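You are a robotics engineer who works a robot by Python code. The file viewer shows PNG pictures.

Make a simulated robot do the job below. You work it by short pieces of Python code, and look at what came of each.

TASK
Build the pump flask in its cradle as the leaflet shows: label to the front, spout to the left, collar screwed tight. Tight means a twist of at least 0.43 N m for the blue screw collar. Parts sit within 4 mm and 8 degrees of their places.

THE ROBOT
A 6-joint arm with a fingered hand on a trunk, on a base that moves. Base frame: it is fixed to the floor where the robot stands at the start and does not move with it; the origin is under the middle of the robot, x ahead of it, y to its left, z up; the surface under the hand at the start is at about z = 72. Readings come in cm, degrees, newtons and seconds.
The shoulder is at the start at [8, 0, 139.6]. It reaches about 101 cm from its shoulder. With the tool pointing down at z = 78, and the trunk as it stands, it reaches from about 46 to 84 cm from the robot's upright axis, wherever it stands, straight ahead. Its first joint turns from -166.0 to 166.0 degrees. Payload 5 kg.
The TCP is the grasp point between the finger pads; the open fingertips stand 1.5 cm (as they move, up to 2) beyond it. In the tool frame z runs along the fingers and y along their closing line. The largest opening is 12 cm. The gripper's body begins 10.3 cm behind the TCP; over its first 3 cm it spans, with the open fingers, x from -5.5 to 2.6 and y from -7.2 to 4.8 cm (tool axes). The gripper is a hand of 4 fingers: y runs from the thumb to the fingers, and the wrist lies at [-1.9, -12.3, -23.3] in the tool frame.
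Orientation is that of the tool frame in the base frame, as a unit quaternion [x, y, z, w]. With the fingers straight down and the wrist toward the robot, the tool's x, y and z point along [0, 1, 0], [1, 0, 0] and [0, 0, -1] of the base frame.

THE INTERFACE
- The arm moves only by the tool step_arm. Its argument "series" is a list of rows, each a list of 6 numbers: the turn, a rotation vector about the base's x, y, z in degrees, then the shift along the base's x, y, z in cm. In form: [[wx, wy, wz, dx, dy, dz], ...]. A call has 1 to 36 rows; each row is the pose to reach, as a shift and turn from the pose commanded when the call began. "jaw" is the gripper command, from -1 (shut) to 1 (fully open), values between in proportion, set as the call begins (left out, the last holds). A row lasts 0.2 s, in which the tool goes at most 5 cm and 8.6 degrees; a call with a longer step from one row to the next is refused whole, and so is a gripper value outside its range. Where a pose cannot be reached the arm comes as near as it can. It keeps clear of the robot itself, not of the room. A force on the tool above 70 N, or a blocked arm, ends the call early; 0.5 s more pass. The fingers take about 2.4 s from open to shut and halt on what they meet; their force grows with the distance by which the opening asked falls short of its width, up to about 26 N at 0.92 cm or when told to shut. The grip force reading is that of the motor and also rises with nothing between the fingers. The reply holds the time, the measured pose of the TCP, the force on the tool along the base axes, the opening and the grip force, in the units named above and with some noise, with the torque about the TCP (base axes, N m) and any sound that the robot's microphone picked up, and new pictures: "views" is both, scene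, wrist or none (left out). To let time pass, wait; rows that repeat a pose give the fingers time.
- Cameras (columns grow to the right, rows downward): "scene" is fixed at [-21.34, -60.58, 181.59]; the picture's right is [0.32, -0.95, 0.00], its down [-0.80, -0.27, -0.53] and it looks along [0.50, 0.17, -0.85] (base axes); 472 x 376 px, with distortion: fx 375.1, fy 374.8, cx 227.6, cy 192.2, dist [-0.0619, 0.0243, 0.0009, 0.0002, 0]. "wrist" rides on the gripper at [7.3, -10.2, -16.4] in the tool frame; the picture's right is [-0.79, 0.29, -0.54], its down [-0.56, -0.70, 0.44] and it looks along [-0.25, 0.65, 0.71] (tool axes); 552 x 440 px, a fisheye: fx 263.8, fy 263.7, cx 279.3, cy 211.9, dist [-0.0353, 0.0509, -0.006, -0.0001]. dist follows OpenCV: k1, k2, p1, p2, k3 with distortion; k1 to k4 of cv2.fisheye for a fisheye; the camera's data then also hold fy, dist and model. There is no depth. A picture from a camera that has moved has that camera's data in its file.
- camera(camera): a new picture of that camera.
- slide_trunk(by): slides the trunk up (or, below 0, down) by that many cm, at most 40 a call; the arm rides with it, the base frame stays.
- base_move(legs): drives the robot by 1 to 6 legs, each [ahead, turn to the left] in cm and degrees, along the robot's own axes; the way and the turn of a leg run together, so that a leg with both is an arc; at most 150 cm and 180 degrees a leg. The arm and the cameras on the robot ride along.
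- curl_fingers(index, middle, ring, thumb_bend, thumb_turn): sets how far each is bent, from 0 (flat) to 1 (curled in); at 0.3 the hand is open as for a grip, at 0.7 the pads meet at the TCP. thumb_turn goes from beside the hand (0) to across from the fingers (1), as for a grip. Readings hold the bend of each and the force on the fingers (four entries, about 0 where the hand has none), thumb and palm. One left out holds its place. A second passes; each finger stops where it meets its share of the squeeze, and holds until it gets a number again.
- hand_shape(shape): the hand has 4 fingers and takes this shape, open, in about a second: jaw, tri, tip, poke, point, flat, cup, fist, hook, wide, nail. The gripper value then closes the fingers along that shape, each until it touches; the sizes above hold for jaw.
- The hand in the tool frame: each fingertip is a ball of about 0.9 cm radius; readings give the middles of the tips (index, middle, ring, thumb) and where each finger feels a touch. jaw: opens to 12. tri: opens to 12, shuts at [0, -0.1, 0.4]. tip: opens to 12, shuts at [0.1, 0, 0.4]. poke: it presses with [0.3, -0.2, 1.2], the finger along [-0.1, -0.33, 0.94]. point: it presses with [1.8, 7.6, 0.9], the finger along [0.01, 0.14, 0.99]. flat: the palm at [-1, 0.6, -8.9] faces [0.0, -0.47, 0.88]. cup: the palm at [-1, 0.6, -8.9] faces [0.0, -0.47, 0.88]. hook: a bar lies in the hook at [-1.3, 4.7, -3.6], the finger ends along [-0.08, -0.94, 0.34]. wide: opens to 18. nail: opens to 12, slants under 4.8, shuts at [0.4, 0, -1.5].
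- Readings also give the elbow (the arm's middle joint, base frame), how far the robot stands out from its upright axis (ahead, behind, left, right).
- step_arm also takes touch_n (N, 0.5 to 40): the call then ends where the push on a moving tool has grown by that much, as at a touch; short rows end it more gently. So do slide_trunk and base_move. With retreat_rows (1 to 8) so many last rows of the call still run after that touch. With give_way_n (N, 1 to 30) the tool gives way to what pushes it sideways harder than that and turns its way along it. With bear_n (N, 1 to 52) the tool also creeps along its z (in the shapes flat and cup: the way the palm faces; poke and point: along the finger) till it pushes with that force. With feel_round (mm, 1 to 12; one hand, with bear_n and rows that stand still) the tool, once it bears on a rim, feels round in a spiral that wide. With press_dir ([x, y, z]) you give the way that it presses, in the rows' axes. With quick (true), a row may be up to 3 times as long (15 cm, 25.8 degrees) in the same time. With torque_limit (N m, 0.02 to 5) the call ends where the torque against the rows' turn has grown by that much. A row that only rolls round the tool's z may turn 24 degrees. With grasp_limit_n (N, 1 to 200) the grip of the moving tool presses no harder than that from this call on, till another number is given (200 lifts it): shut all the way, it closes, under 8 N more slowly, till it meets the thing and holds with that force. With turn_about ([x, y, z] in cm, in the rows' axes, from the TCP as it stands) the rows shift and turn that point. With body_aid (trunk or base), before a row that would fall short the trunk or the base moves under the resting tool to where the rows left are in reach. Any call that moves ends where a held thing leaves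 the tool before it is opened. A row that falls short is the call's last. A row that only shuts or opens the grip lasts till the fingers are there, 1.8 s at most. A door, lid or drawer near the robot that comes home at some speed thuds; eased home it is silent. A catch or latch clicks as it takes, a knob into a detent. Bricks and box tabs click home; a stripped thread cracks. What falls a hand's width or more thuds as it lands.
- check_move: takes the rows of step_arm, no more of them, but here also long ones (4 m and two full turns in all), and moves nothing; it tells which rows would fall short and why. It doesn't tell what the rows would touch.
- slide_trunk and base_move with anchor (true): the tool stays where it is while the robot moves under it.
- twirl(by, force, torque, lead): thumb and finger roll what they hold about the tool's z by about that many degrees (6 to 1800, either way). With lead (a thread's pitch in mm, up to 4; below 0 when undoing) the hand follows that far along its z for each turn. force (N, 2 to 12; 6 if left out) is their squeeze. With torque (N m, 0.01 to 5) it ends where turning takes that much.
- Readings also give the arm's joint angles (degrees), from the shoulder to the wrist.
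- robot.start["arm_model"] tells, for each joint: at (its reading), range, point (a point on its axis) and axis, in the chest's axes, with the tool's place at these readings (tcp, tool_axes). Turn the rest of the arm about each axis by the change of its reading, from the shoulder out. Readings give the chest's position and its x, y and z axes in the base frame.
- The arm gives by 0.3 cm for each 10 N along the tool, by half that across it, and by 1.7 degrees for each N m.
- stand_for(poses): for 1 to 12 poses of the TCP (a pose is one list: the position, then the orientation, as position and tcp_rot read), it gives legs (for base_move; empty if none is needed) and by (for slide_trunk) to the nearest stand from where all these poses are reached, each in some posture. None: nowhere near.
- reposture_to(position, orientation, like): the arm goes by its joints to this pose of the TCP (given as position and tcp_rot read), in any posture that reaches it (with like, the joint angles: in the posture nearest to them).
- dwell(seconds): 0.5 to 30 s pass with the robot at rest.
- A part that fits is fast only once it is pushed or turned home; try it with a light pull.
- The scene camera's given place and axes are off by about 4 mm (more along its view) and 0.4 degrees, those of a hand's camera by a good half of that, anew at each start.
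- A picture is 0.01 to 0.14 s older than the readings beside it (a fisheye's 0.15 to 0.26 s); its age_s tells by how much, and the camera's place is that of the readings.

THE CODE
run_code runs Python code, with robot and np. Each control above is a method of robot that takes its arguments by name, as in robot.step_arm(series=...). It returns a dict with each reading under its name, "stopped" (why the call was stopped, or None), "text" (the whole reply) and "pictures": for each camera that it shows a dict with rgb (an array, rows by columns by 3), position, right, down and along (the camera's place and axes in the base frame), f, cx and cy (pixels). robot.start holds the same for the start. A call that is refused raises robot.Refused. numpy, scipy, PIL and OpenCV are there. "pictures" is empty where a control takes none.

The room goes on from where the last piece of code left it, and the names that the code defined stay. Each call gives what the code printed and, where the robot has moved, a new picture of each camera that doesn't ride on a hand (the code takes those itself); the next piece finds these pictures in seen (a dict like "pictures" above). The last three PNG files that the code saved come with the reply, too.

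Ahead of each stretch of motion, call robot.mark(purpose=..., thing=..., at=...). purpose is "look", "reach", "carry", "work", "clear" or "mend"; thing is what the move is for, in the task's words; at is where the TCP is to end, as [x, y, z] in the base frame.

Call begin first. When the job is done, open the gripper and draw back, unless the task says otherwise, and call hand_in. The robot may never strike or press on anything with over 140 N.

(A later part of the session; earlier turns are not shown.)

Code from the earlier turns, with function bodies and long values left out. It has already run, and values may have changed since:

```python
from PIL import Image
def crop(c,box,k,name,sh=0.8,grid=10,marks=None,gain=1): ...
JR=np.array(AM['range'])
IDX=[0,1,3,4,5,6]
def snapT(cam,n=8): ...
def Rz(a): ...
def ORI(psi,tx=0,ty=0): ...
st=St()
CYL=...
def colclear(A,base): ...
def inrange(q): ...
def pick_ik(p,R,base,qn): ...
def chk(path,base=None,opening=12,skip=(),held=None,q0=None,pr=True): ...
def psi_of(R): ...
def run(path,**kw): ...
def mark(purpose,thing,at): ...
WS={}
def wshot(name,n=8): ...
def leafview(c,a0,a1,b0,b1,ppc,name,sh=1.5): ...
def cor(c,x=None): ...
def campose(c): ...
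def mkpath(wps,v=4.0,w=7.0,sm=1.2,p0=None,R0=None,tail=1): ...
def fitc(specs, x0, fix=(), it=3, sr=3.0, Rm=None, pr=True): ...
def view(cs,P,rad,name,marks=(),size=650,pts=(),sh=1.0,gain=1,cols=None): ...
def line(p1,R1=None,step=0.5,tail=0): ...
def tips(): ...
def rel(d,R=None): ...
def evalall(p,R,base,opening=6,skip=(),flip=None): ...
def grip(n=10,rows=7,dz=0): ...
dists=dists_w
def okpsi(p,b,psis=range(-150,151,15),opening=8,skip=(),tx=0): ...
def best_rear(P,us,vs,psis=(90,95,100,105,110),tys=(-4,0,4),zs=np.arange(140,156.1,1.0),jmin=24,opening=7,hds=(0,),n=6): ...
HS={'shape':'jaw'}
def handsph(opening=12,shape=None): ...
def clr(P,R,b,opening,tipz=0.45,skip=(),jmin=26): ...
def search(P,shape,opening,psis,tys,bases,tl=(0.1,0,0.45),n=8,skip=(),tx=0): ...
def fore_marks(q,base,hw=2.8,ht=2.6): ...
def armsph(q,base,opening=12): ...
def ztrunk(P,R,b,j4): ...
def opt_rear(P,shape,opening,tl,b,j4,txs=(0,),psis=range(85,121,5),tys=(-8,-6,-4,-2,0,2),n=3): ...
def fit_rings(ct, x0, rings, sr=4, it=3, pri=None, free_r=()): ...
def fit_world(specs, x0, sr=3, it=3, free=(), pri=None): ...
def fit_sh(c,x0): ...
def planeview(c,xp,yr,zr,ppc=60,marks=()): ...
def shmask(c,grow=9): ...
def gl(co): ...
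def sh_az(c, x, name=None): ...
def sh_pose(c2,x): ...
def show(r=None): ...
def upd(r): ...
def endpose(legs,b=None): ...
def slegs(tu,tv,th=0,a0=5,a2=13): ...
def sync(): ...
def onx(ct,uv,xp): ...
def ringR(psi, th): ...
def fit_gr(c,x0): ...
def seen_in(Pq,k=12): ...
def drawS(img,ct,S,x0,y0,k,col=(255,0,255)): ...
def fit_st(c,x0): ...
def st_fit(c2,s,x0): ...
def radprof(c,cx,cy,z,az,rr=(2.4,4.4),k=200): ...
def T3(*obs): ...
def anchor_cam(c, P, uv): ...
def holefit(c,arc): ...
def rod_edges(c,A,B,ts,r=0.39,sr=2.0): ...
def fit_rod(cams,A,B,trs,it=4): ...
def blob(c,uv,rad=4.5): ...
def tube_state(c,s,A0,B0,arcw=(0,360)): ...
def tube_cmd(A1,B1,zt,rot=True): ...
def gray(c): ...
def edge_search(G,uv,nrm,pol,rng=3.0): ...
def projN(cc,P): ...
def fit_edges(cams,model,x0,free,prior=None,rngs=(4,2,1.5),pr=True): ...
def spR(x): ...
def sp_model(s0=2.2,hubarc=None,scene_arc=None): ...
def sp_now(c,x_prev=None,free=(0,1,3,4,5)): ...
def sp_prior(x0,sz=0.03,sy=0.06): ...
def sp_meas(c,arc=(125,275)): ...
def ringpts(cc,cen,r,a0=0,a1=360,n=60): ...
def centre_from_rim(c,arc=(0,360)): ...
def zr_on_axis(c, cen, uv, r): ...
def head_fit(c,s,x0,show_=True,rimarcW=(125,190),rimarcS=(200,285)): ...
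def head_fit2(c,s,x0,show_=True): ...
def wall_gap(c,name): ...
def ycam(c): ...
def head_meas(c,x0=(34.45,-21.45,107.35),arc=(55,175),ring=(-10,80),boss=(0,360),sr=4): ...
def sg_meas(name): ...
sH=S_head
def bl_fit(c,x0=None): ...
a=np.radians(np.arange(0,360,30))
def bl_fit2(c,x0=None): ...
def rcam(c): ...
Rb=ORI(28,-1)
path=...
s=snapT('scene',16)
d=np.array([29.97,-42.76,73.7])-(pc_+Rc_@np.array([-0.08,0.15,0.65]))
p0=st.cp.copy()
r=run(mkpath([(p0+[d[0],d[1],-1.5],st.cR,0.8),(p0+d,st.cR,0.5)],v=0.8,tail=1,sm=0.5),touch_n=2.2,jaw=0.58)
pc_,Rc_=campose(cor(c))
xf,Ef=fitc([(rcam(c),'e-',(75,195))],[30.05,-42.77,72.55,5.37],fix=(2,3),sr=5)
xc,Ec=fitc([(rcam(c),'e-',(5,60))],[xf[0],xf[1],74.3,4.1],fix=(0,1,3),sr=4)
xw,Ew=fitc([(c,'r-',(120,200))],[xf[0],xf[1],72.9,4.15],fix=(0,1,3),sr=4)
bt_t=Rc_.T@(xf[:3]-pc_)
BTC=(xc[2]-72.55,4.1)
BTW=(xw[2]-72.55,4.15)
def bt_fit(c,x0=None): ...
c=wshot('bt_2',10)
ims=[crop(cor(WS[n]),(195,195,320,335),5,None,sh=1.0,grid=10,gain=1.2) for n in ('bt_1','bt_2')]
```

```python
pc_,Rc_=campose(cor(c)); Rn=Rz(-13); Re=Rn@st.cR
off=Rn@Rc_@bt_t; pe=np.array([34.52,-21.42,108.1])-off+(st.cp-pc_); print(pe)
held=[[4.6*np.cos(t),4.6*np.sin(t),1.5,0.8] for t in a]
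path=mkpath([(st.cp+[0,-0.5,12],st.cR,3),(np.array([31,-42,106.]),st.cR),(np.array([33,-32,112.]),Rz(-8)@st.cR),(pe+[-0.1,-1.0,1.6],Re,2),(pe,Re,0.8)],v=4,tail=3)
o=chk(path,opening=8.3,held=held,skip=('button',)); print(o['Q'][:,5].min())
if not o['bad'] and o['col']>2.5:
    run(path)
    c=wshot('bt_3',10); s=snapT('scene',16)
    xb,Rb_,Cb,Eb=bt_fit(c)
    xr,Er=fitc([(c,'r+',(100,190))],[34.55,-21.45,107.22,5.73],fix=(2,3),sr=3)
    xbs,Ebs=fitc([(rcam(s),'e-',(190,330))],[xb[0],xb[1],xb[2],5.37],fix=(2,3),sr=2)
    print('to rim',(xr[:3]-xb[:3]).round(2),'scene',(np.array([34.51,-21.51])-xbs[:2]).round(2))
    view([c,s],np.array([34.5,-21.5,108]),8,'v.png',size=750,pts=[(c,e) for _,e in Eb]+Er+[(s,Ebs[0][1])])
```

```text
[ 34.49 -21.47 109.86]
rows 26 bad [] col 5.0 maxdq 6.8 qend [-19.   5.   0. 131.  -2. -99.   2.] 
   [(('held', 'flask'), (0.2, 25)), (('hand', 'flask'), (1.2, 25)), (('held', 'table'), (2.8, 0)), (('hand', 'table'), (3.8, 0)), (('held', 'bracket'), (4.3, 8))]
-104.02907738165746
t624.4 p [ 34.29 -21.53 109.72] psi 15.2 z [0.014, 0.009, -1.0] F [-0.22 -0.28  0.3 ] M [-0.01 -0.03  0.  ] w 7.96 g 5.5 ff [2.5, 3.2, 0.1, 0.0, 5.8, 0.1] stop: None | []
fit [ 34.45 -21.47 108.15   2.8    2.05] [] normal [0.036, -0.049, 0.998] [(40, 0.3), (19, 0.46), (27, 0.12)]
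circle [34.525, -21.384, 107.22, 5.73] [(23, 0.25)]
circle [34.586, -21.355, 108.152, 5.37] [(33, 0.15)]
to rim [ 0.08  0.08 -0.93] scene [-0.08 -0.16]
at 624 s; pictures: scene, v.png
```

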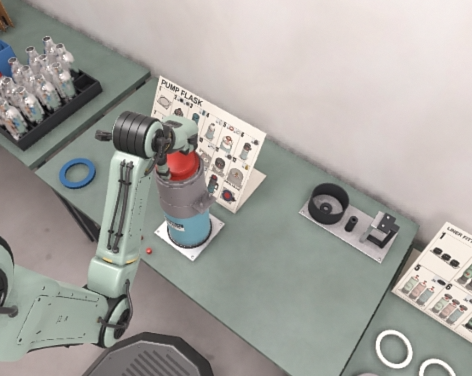

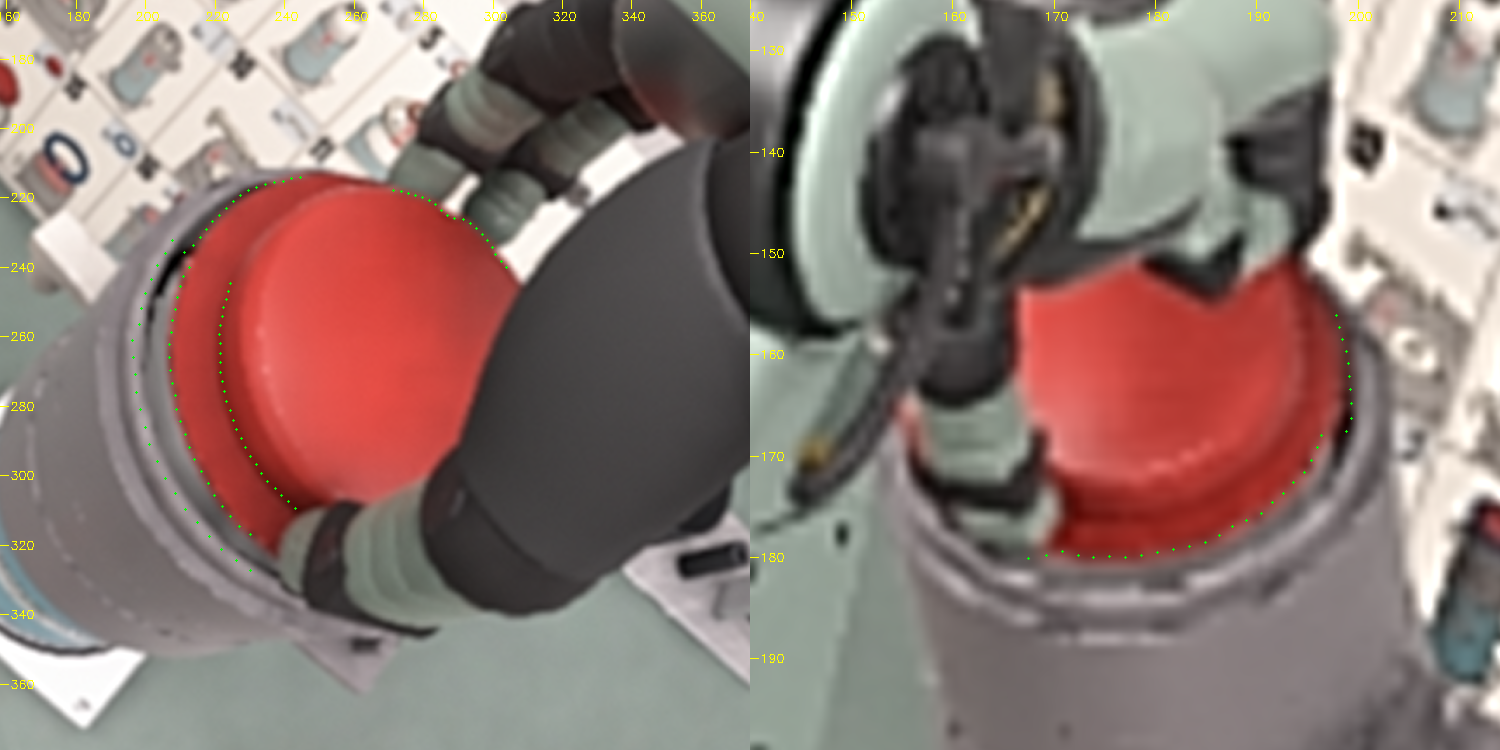

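```python
p0=st.cp.copy(); z0=st.p[2]
path=[(p0+np.array([0.03,0.0,-z]),st.cR) for z in np.r_[0.25,0.5,np.arange(0.65,2.5,0.14)]]
r=run(path,touch_n=2.2); print('sank',z0-st.p[2],st.r.get('touch'),st.r['finger forces'])
c=wshot('bt_4',10); s=snapT('scene',16)
xb,Rb_,Cb,Eb=bt_fit(c)
xr,Er=fitc([(c,'r+',(70,190))],[34.55,-21.45,107.22,5.73],fix=(2,3),sr=2)
print('to rim',(xr[:3]-xb[:3]).round(2))
view([c,s],np.array([34.5,-21.5,107.5]),8,'v.png',size=750)
```

```text
t626.6 p [ 34.52 -21.49 108.72] psi 15.2 z [0.012, 0.009, -1.0] F [0.42 1.29 1.  ] M [0.02 0.08 0.  ] w 7.9 g 5.9 ff [2.5, 3.5, 0.1, 0.1, 7.1, 0.0] stop: stopped in row 9: the force on the tool changed by as much as was asked; the commanded pose now lies on the row's line, as far along as the tool got | []
sank 1.0 [[0.95, 4.07, 0.35], [-0.63, 5.2, 1.44], None, [0.01, -4.49, 0.47]] [2.5, 3.5, 0.1, 0.1, 7.1, 0.0]
fit [ 34.45 -21.4  107.1    4.     1.65] [] normal [0.029, -0.07, 0.997] [(40, 0.24), (19, 0.34), (27, 0.14)]
circle [34.5, -21.358, 107.22, 5.73] [(30, 0.23)]
to rim [0.05 0.04 0.12]
at 627 s; pictures: scene, v.png
```

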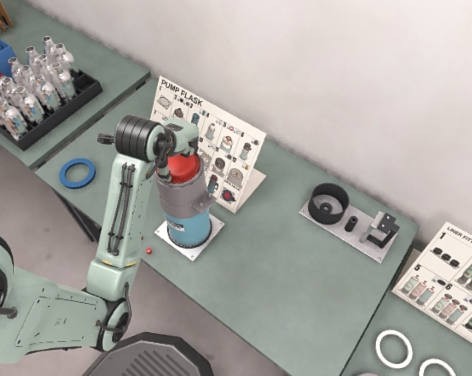

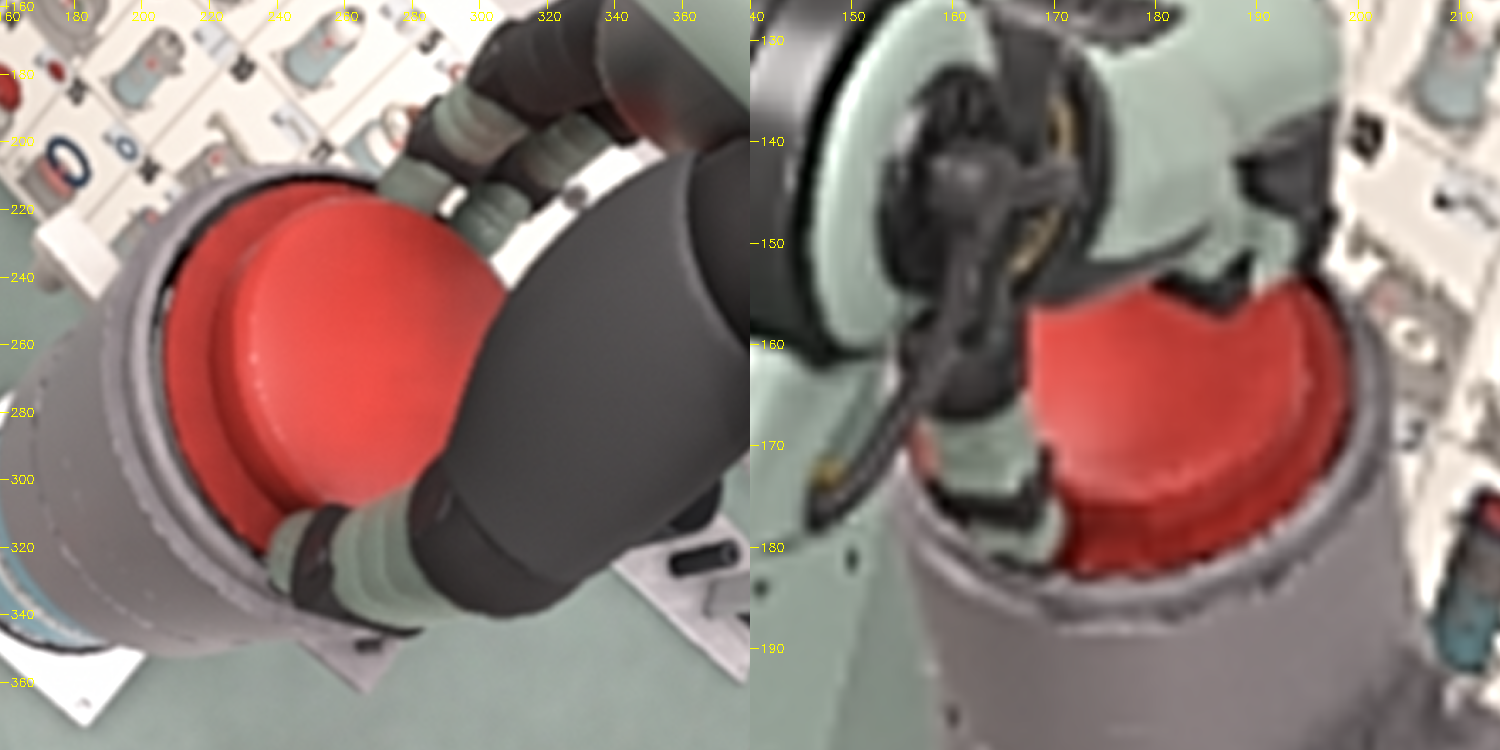

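```python
mark('clear','button',[34.5,-21.5,110])
run([rel([0,0,0.06])]*4,jaw=0.55); print(st.r['gripper_width'],st.r['finger forces'])
c=wshot('bt_5',10); s=snapT('scene',16)
def bt_seated(c,s,z=106.2):
    a_=psi_of(campose(cor(c))[1])-28; cr=rcam(c)
    xr,Er=fitc([(c,'r+',(70,190))],[34.52,-21.4,107.22,5.73],fix=(2,3),sr=3)
    o=fit_world([(cr,0,5.37,'e-',(a_+45,a_+100)),(c,BTW[0],BTW[1],'r-',(a_+120,a_+200)),(cr,BTC[0],BTC[1],'e-',(a_+5,a_+40))],[xr[0],xr[1],z,0,0],sr=4)
    return xr,o
xr,o=bt_seated(c,s)
view([c,s],np.array([34.5,-21.5,107]),8,'v.png',size=750,pts=[(c,e) for _,e in o[3]])
```

```text
t628.4 p [ 34.41 -21.59 108.89] psi 15.2 z [0.014, 0.009, -1.0] F [ 0.5  -0.89 -0.5 ] M [ 0.    0.   -0.01] w 9.02 g 0.0 ff [0.0, 0.1, 0.1, 0.1, 0.1, 0.1] stop: None | []
9.02 [0.0, 0.1, 0.1, 0.1, 0.1, 0.1]
circle [34.502, -21.416, 107.22, 5.73] [(30, 0.12)]
fit [ 34.67 -21.44 106.11   1.02  -2.75] [] normal [-0.048, -0.018, 0.999] [(19, 0.1), (27, 0.14), (12, 0.11)]
at 628 s; pictures: scene, v.png
```

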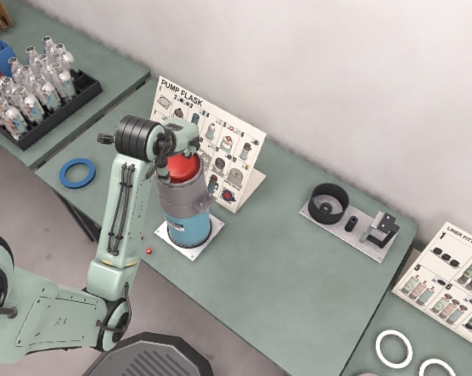

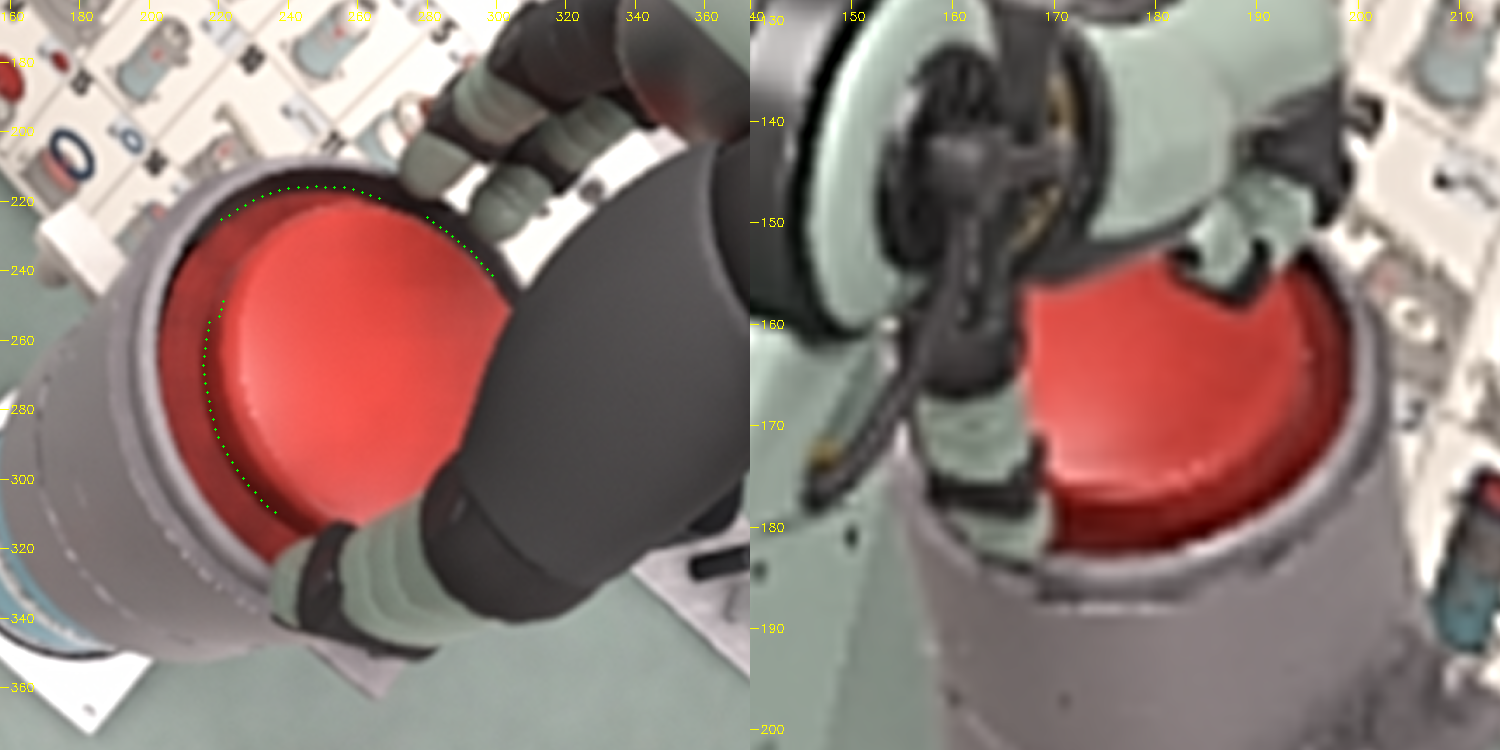

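```python
Lc=seen_in(np.array([26.6,24.5,73.]),10); print(Lc)
path=mkpath([(st.cp+[0,0,2.5],st.cR,1.5),(np.array([34.5,-17.5,114.]),st.cR,2.5)],v=2.5,tail=3); o=chk(path,opening=9)
run(path)
c=wshot('bt_6',16); s=snapT('scene',24)
view([c,s],np.array([34.5,-21.5,107]),8,'v.png',size=750)
```

```text
[(23, 'st_c', 56, -103), (26, 'st_h', 60, -103), (32, 'sp_2', 37, -126), (33, 'sp_1', 36, -125), (35, 'sp_0', 42, -126), (40, 'w1', 79, -11), (53, 'sp_done', 67, -96), (56, 'gr_0', 62, -90), (60, 'gr_p3', 40, -98), (60, 'gr_p4', 40, -97)]
rows 11 bad [] col 6.4 maxdq 2.1 qend [ -25.   12.    0.  132.   -5. -106.    5.] 
   [(('hand', 'flask'), (0.3, 0)), (('hand', 'spout'), (9.2, 0)), (('hand', 'bracket'), (10.1, 0)), (('arm', 'flask'), (16.9, 10)), (('hand', 'leaflet'), (23.3, 0))]
t630.7 p [ 34.36 -17.69 114.26] psi 15.2 z [0.014, 0.009, -1.0] F [0.79 0.15 0.4 ] M [ 0.   -0.01 -0.02] w 9.02 g 0.1 ff [0.0, 0.1, 0.1, 0.0, 0.0, 0.0] stop: None | []
at 631 s; pictures: scene, v.png
```

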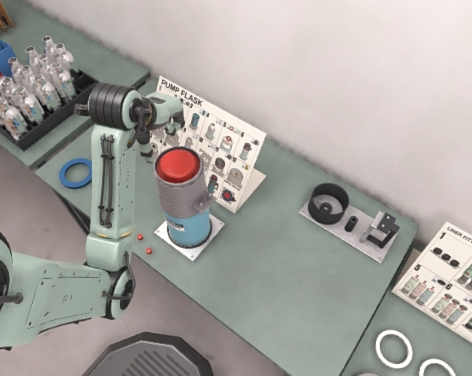

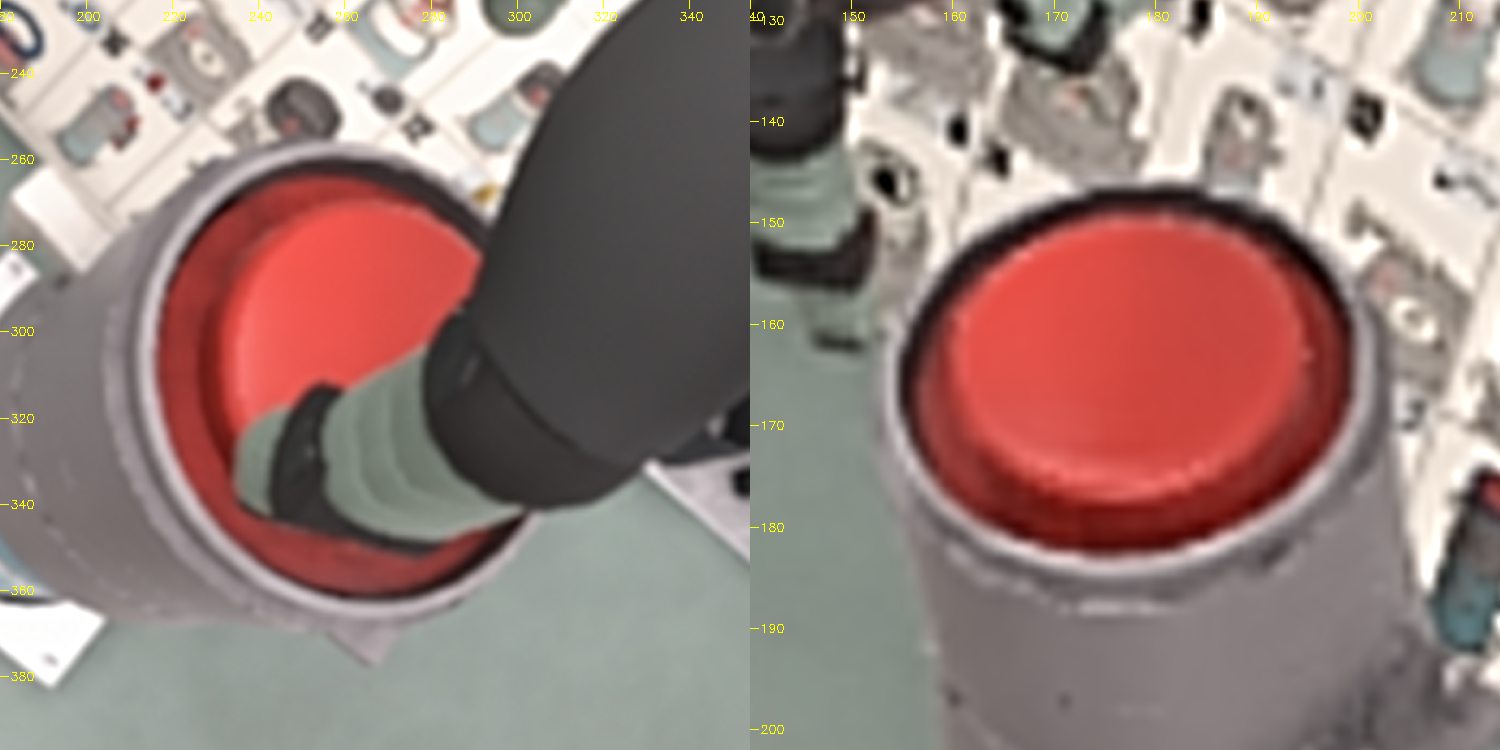

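```python
RC=np.array([34.5,-21.5,107.22])
def tie(c,arc,sr=3,x0=None):
    x_=fitc([(c,'r+',arc)],[*(RC if x0 is None else x0),5.73],fix=(2,3),sr=sr,pr=True)[0]; d=dict(c); d['position']=c['position']+(RC-x_[:3]); return d
c6=tie(c,(50,280)); s6=tie(s,(150,330),2); c5=tie(WS['bt_5'],(70,190))
def redch(c):
    im=c['rgb'].astype(float); Y=np.clip((im[...,0]-(im[...,1]+im[...,2])/2)*1.3+20,0,255); d=dict(c); d['rgb']=np.dstack([Y]*3); return d
# calibrate the same features on the bench
cb0=WS['bt_1']; 
f0,_=fitc([(redch(WS['bt_0']),'e-',(70,215)),(redch(sH),'e-',(110,320))],[30.05,-42.77,72.55,5.35],sr=3)
k0,_=fitc([(redch(WS['bt_0']),'e-',(0,50)),(redch(sH),'e-',(0,360)),(redch(WS['bt_0']),'e-',(110,215))],[30.0,-42.77,74.3,4.1],sr=2)
specs=[(redch(c6),0,f0[3],'e-',(45,100)),(redch(c6),0,f0[3],'e-',(235,275)),(redch(c5),0,f0[3],'e-',(35,90)),(redch(s6),0,f0[3],'e-',(105,140)),(redch(s6),0,f0[3],'e-',(315,345)),
       (redch(s6),k0[2]-f0[2],k0[3],'e-',(0,360)),(redch(c6),k0[2]-f0[2],k0[3],'e-',(0,30)),(redch(c6),k0[2]-f0[2],k0[3],'e-',(80,170)),(redch(c5),k0[2]-f0[2],k0[3],'e-',(-10,25)),(redch(c5),k0[2]-f0[2],k0[3],'e-',(100,190))]
o=fit_world(specs,[34.5,-21.5,106.3,0,0],sr=2.5)
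view([c6,s6],np.array([34.5,-21.5,107]),7,'v.png',size=750,pts=[(c6,o[3][i][1]) for i in (0,1,6,7)]+[(s6,o[3][i][1]) for i in (3,4,5)])
```

```text
circle [34.494, -21.344, 107.22, 5.73] [(56, 0.02)]
circle [34.544, -21.453, 107.22, 5.73] [(45, 0.0)]
circle [34.501, -21.417, 107.22, 5.73] [(30, 0.13)]
circle [29.945, -42.735, 72.615, 5.348] [(37, 0.14), (53, 0.26)]
circle [30.558, -42.491, 73.064, 4.513] [(13, 0.34), (62, 0.22), (12, 0.7)]
fit [ 34.12 -21.51 106.77   2.65 -12.74] [] normal [-0.22, -0.045, 0.974] [(19, 0.26), (11, 0.04), (7, 1.65), (12, 1.22), (10, 0.53), (109, 0.46), (8, 0.81), (0, None), (12, 0.09), (0, None)]
at 631 s; pictures: v.png
```

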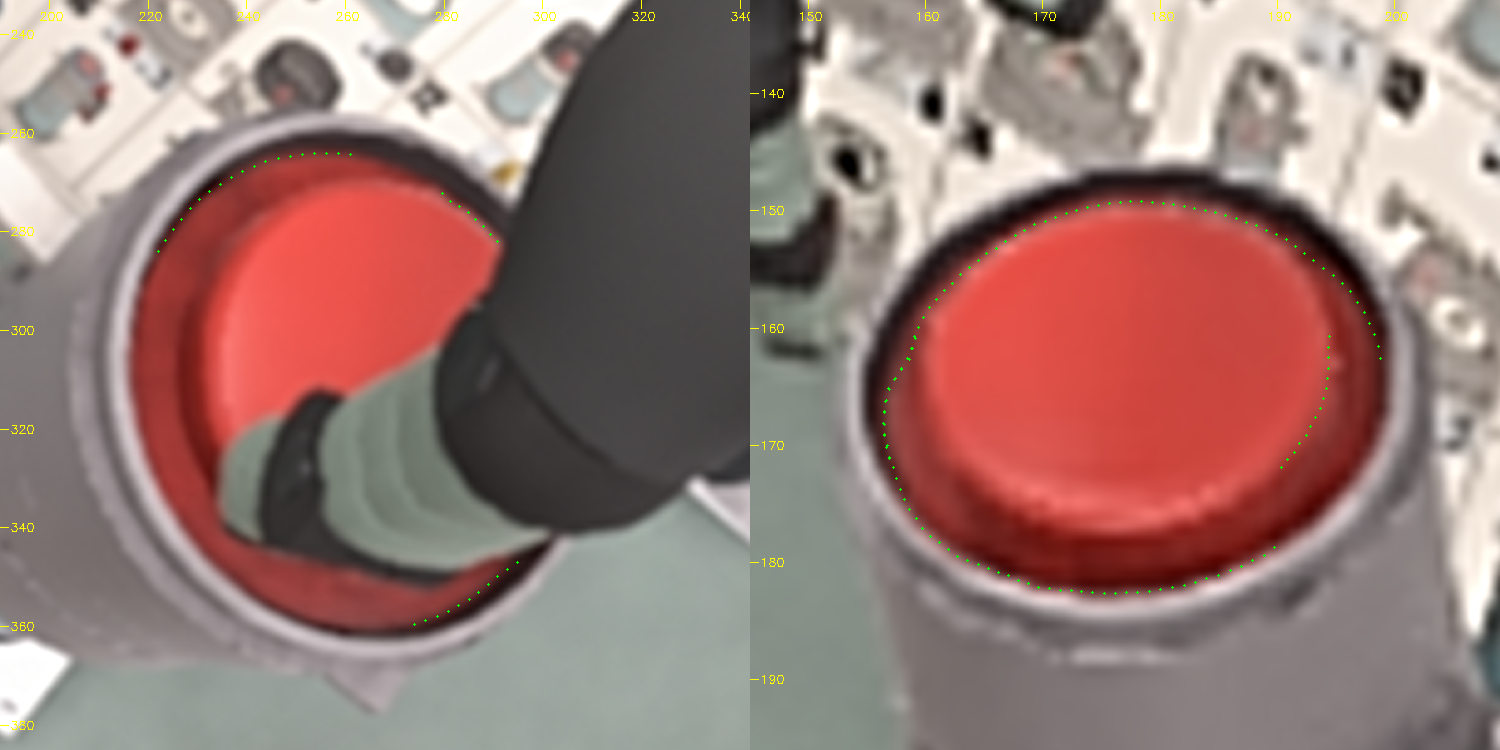

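```python
k1,_=fitc([(WS['bt_0'],'e-',(110,215)),(sH,'e-',(110,320))],[f0[0],f0[1],74.39,4.08],fix=(0,1),sr=1.5)
k1b,_=fitc([(WS['bt_0'],'e-',(110,215))],[f0[0],f0[1],74.39,4.08],fix=(0,1,3),sr=1.5)
k2,_=fitc([(redch(WS['bt_0']),'e-',(0,50))],[f0[0],f0[1],74.3,4.1],fix=(0,1,3),sr=2)
specs=[(redch(c6),0,f0[3],'e-',(45,100)),(redch(c6),0,f0[3],'e-',(235,275)),(redch(c5),0,f0[3],'e-',(50,90)),(redch(s6),0,f0[3],'e-',(105,140)),(redch(s6),0,f0[3],'e-',(315,345)),
       (s6,k1b[2]-f0[2],4.08,'e-',(140,310)),(c6,k1b[2]-f0[2],4.08,'e-',(85,165)),(c5,k1b[2]-f0[2],4.08,'e-',(100,190)),
       (redch(c6),k2[2]-f0[2],4.1,'e-',(0,25)),(redch(c5),k2[2]-f0[2],4.1,'e-',(-10,25))]
o=fit_world(specs,[34.5,-21.5,106.3,0,0],sr=2.5)
view([c6,s6],np.array([34.5,-21.5,107]),7,'v.png',size=750,pts=[(c6,o[3][i][1]) for i in (0,1,6,8)]+[(s6,o[3][i][1]) for i in (3,4,5)])
```

```text
circle [29.945, -42.735, 74.329, 4.03] [(24, 0.13), (53, 0.38)]
circle [29.945, -42.735, 74.479, 4.08] [(23, 0.25)]
circle [29.945, -42.735, 74.397, 4.1] [(13, 0.13)]
fit [ 34.5  -21.59 106.15   1.95  -1.9 ] [] normal [-0.033, -0.034, 0.999] [(19, 0.1), (10, 0.94), (14, 0.11), (12, 0.18), (10, 0.24), (57, 0.23), (14, 0.45), (26, 0.45), (9, 0.75), (12, 0.0)]
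at 631 s; pictures: v.png
```

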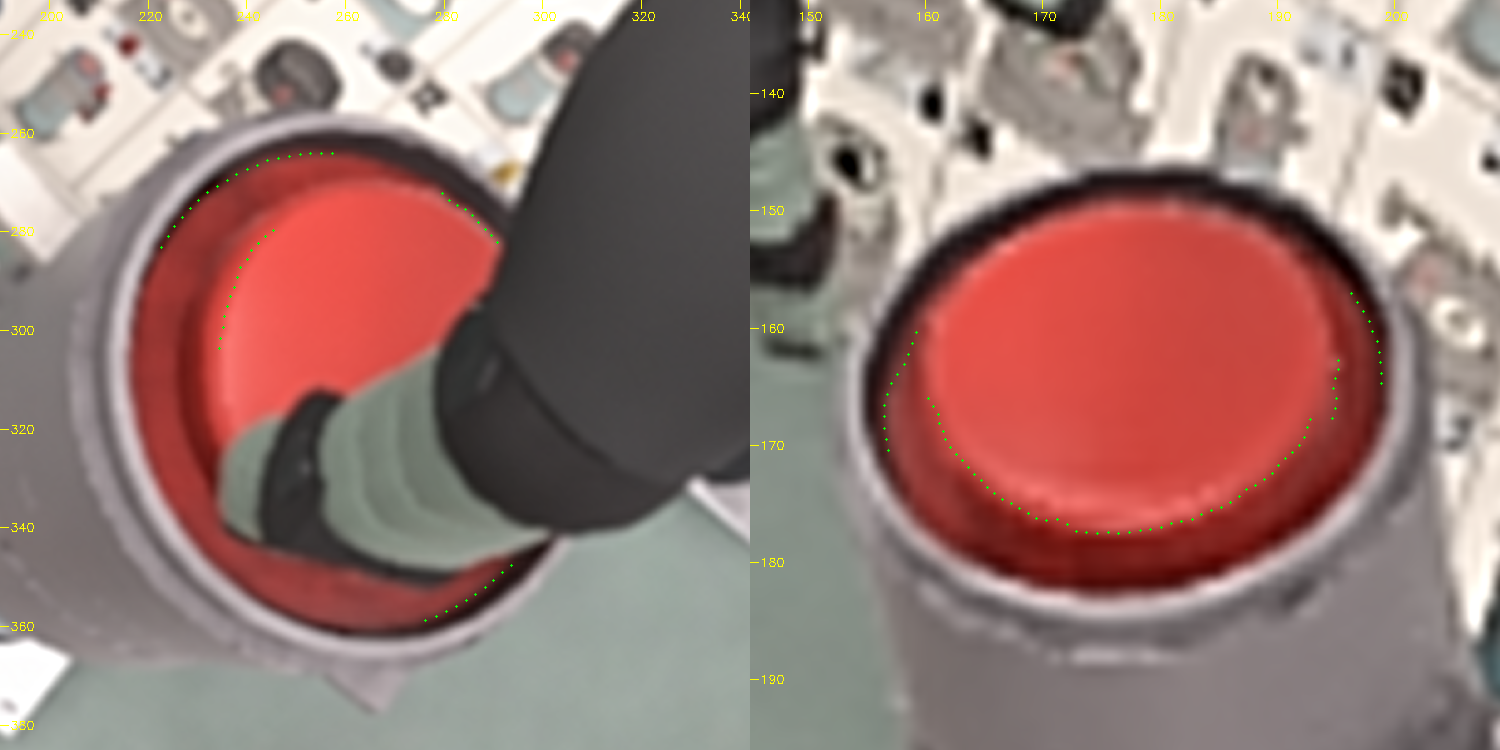

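```python
print(st.p,st.base,HS)
S_btn=s
CYL.pop('button',None); CYL['flask']=[34.52,-21.5,6.6,108.3]
Cc=np.array([26.6,24.5,73.])
view([WS[n] for n in ('st_c','st_h','sp_2','w1','sp_done')]+[sH],Cc,8.5,'v.png',size=520,cols=3,gain=1.15)
```

```text
[ 34.36 -17.69 114.26] [-17.55 -36.86  -1.3  151.07] {'shape': 'tri'}
at 631 s; pictures: v.png
```

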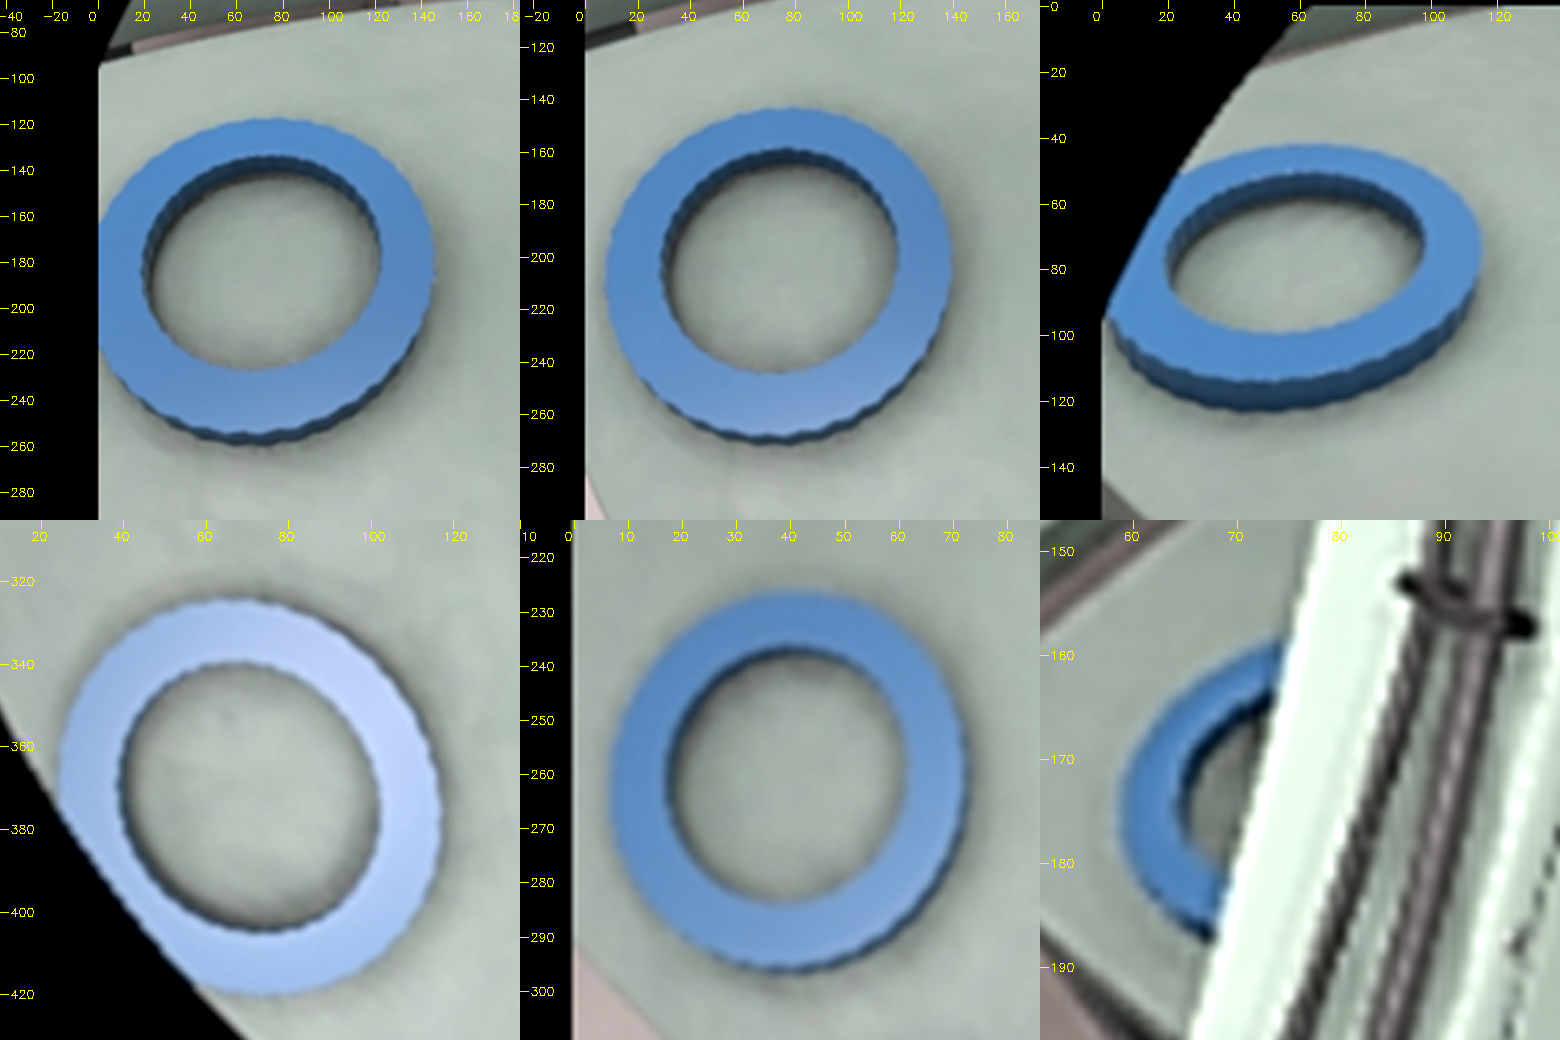

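```python
def bluech(c):
    im=c['rgb'].astype(float); Y=np.clip((im[...,2]-im[...,0])*1.5+50,0,255); d=dict(c); d['rgb']=np.dstack([Y]*3); return d
B=[bluech(WS[n]) for n in ('st_c','st_h','sp_2','sp_done')]+[bluech(s)]
xi,_=fitc([(B[0],'e+',(0,360)),(B[1],'e+',(0,360)),(B[2],'e+',(0,360)),(B[3],'e+',(0,360)),(B[4],'e+',(0,360))],[26.6,24.5,73.4,4.4],sr=5)
xo,_=fitc([(B[1],'e-',(0,360)),(B[2],'e-',(-120,130)),(B[3],'e-',(0,360)),(B[4],'e-',(0,360))],[xi[0],xi[1],xi[2],6.5],sr=4)
for n,arc,arcb in (('st_h',(0,360),(215,300)),('sp_2',(-120,130),(200,280)),('st_c',(-130,130),(215,300))):
    cc=WS[n]; bl=bluech(cc)
    x1,_=fitc([(bl,'e-',arc)],xo,fix=(2,),sr=3,pr=False); x2_,_=fitc([(bl,'e+',(0,360))],[*x1[:3],4.4],fix=(2,),sr=3,pr=False)
    xb_,_=fitc([(cc,'e+',arcb)],[x1[0],x1[1],72,x1[3]],fix=(0,1,3),sr=3,pr=False)
    xl_,_=fitc([(cc,'e-',(np.array(arcb)-180).tolist())],[x2_[0],x2_[1],72.3,x2_[3]],fix=(0,1,3),sr=4,pr=False)
    print(n,x1.round(2),x2_.round(2),'outer bottom z',xb_[2].round(2),'inner bottom z',xl_[2].round(2))
view([WS['sp_2']],np.array([26.6,24.5,73.]),7.5,'v.png',size=1000,gain=1.8,pts=[(WS['sp_2'],np.vstack([ringpts(cor(WS['sp_2']),xo[:3],xo[3]),ringpts(cor(WS['sp_2']),[*xo[:2],72],xo[3])]))])
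```

```text
circle [26.653, 24.505, 73.588, 4.287] [(90, 0.24), (90, 0.31), (90, 1.0), (90, 0.76), (90, 0.37)]
circle [26.614, 24.436, 73.745, 6.249] [(90, 0.19), (58, 0.67), (90, 0.88), (87, 0.37)]
st_h [26.61 24.43 73.74  6.26] [26.61 24.45 73.74  4.26] outer bottom z 72.62 inner bottom z 72.49
sp_2 [26.48 24.55 73.74  6.24] [26.47 24.52 73.74  4.26] outer bottom z 72.47 inner bottom z 72.44
st_c [26.63 24.36 73.74  6.22] [26.64 24.37 73.74  4.25] outer bottom z 72.56 inner bottom z 72.37
at 631 s; pictures: v.png
```

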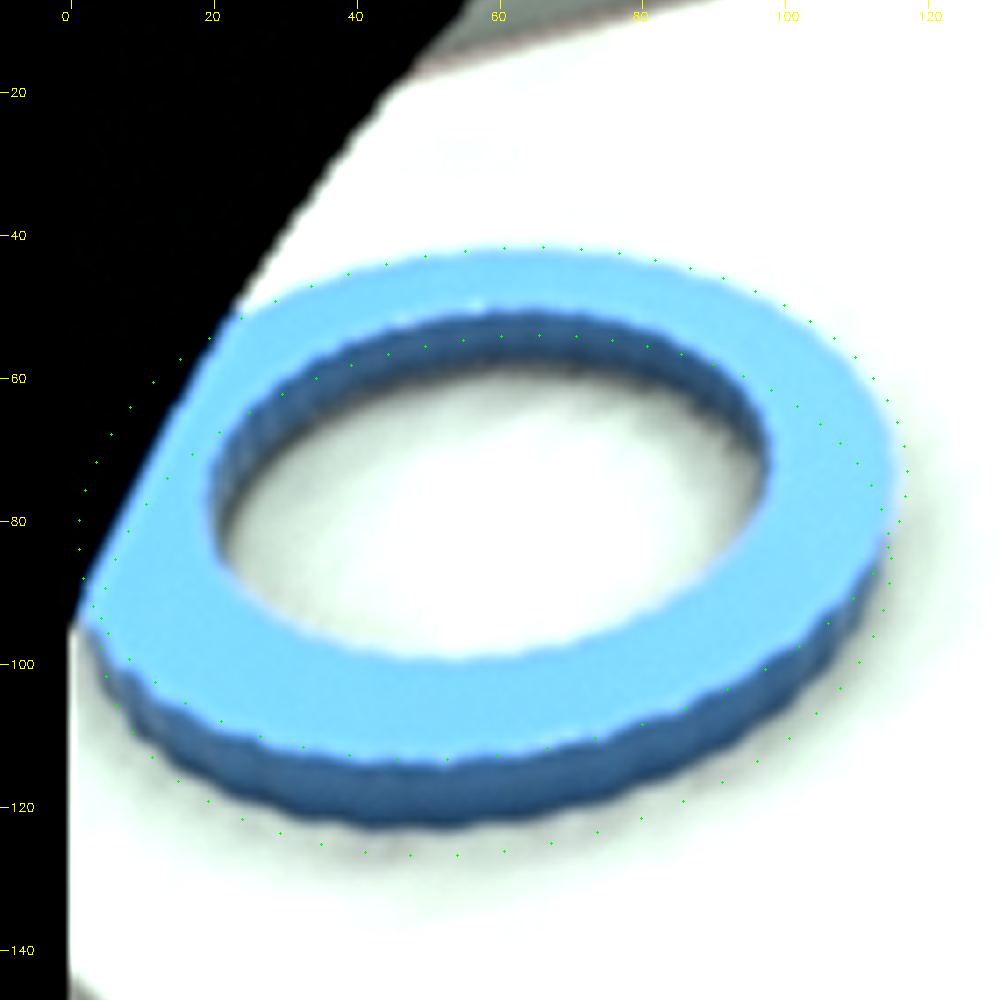

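```python
s=snapT('scene',30)
for z in (73.2,73.7):
    x1,_=fitc([(bluech(s),'e-',(-30,130))],[26.6,24.7,z,6.3],fix=(2,),sr=3,pr=False); x2_,_=fitc([(bluech(s),'e+',(140,320))],[26.6,24.7,z,4.3],fix=(2,),sr=3,pr=False)
    x3_,_=fitc([(s,'e',(0,360))],[26.6,24.7,z,6.3],fix=(2,),sr=2,pr=False); x4_,_=fitc([(bluech(s),'e-',(0,360))],[26.6,24.7,z,6.3],fix=(2,),sr=2,pr=False)
    x5_,_=fitc([(bluech(WS['w1']),'e-',(0,360))],[26.6,24.7,z,6.3],fix=(2,),sr=4,pr=False);x6_,_=fitc([(bluech(WS['sp_done']),'e-',(0,360))],[26.6,24.7,z,6.3],fix=(2,),sr=4,pr=False)
    print(z,x1.round(2),x2_.round(2),x3_.round(2),x4_.round(2),'w1',x5_.round(2),'spd',x6_.round(2))
ims=[leafview(WS['L1'],0.32,1.0,0.03,0.35,42,None),leafview(WS['L2b'],0.32,1.0,0.03,0.35,42,None),leafview(WS['L0'],0.32,1.0,0.03,0.35,42,None)]
Image.fromarray(np.vstack(ims)).save('leaf.png')
```

```text
73.2 [26.85 24.79 73.2   6.23] [26.79 24.65 73.2   4.27] [26.78 24.66 73.2   6.36] [26.79 24.52 73.2   6.42] w1 [26.01 24.45 73.2   6.42] spd [26.85 24.57 73.2   6.41]
73.7 [26.72 24.37 73.7   6.2 ] [26.66 24.24 73.7   4.25] [26.65 24.26 73.7   6.34] [26.66 24.12 73.7   6.39] w1 [26.12 24.43 73.7   6.34] spd [26.83 24.36 73.7   6.34]
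at 631 s; pictures: leaf.png
```

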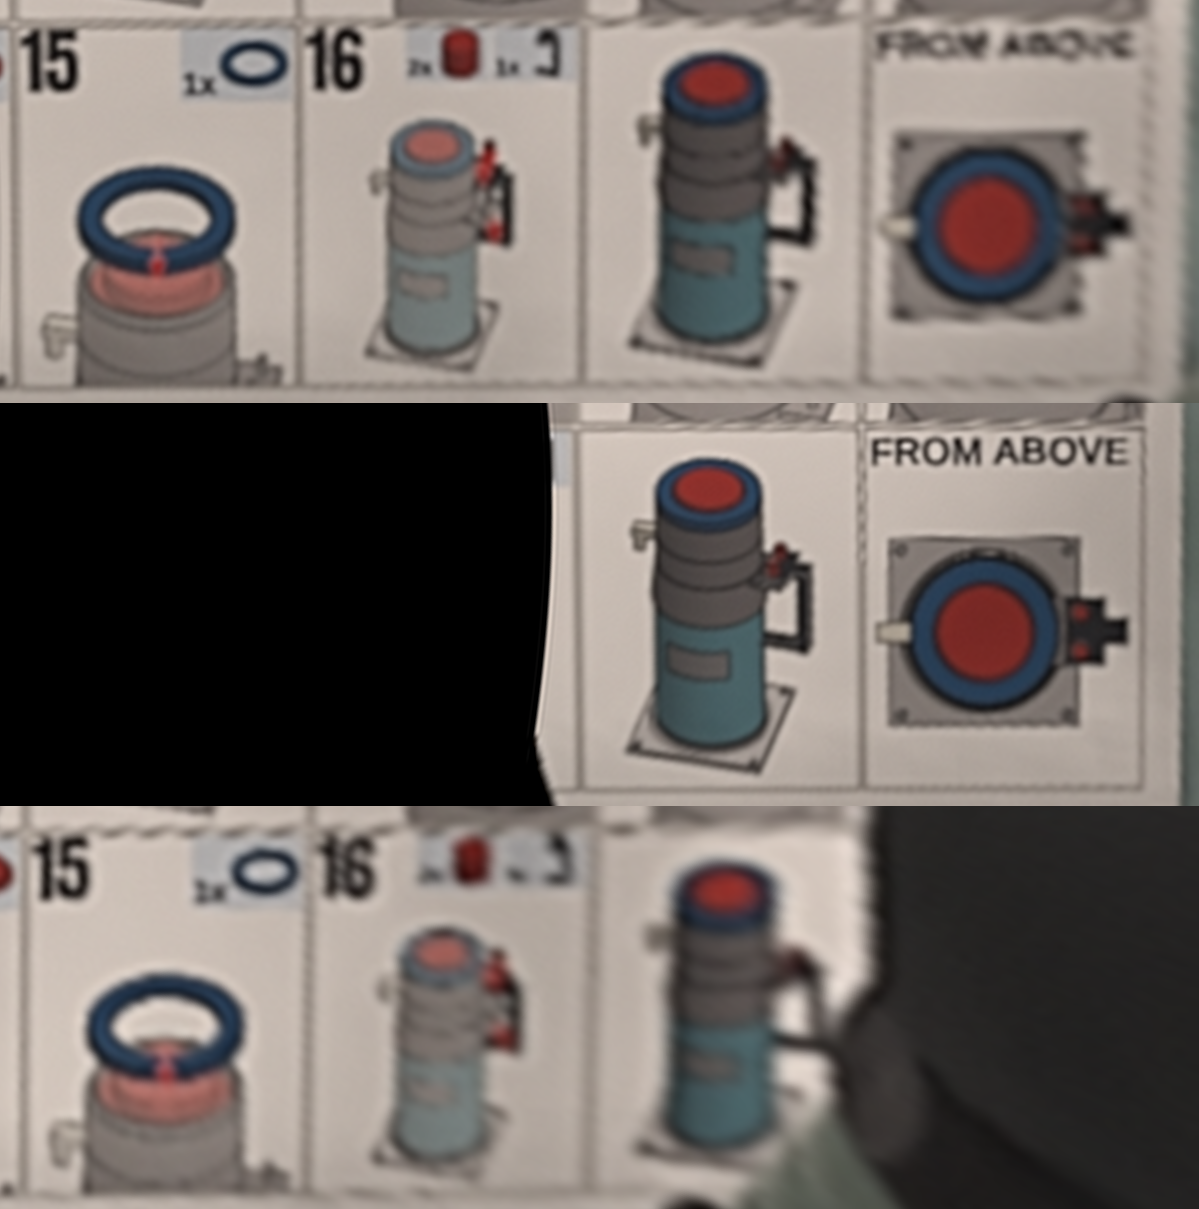

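```python
HS['shape']='wide'; CYL['collar']=[26.7,24.5,6.5,73.3]
def psi_range(p,b,tx=-2,op=13,skip=('flask','spout'),start=15):
    out=[]
    for sg in (-1,1):
        L=evalall(np.array(p,float),ORI(start,tx),b,op,skip)
        if not L: return None
        q=L[0]['q'].astype(float); last=None
        for k in range(0,60):
            ps=start+sg*4*k; qn=pick_ik(np.array(p,float),ORI(ps,tx),b,q)
            if qn is None or not inrange(qn) or abs(qn-q).max()>25: break
            A,H=armsph(qn,b,op); jm=min((qn-JR[:,0])[IDX].min(),(JR[:,1]-qn)[IDX].min())
            if colclear(A,b)<3 or jm<4 or qn[3]<25 or min(dists(A,()).values())<3: break
            q=qn; last=ps
        out.append(last)
    return out
for b in ([-17.55,-36.86,-1.3],[-22,-36.8,-1.3],[-26,-36.7,-1.3],[-30,-36.6,-1.3],[-26,-36.7,20],[-34,-36.6,-1.3]):
    print(b,[psi_range([34.5,-21.5,107.6],np.r_[b,zt]) for zt in (155.7,150,145,141)],'collar',[(zt,okpsi([26.7,24.5,73.4],np.r_[b,zt],range(0,106,15),15,('collar',),-2)) for zt in (145,141,136,130)])
HS['shape']='tri'
```

```text
[-17.55, -36.86, -1.3] [[-49, 91], [-33, 75], [-17, 55], [None, None]] collar [(145, []), (141, [30, 45, 60, 75]), (136, [15, 30, 45, 60, 75, 90]), (130, [0, 15, 30, 45, 60, 75, 90, 105])]
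[-22, -36.8, -1.3] [[-53, 95], [-41, 79], [-25, 63], [-1, 43]] collar [(145, []), (141, []), (136, [15, 30, 45, 60, 75]), (130, [0, 15, 30, 45, 60, 75, 90])]
[-26, -36.7, -1.3] [[-61, 99], [-49, 87], [-33, 71], [-17, 55]] collar [(145, []), (141, []), (136, [45]), (130, [15, 30, 45, 60, 75])]
[-30, -36.6, -1.3] [[-69, 111], [-57, 95], [-45, 79], [-29, 67]] collar [(145, []), (141, []), (136, []), (130, [30, 45, 60])]
[-26, -36.7, 20] [[-65, 95], [-49, 83], [-37, 67], [-21, 51]] collar [(145, []), (141, []), (136, [15, 30, 45, 60, 75]), (130, [0, 15, 30, 45, 60, 75, 90])]
[-34, -36.6, -1.3] [[-81, 123], [-65, 107], [-53, 91], [-41, 79]] collar [(145, []), (141, []), (136, []), (130, [])]
at 631 s; pictures: none, as the robot has not moved
```

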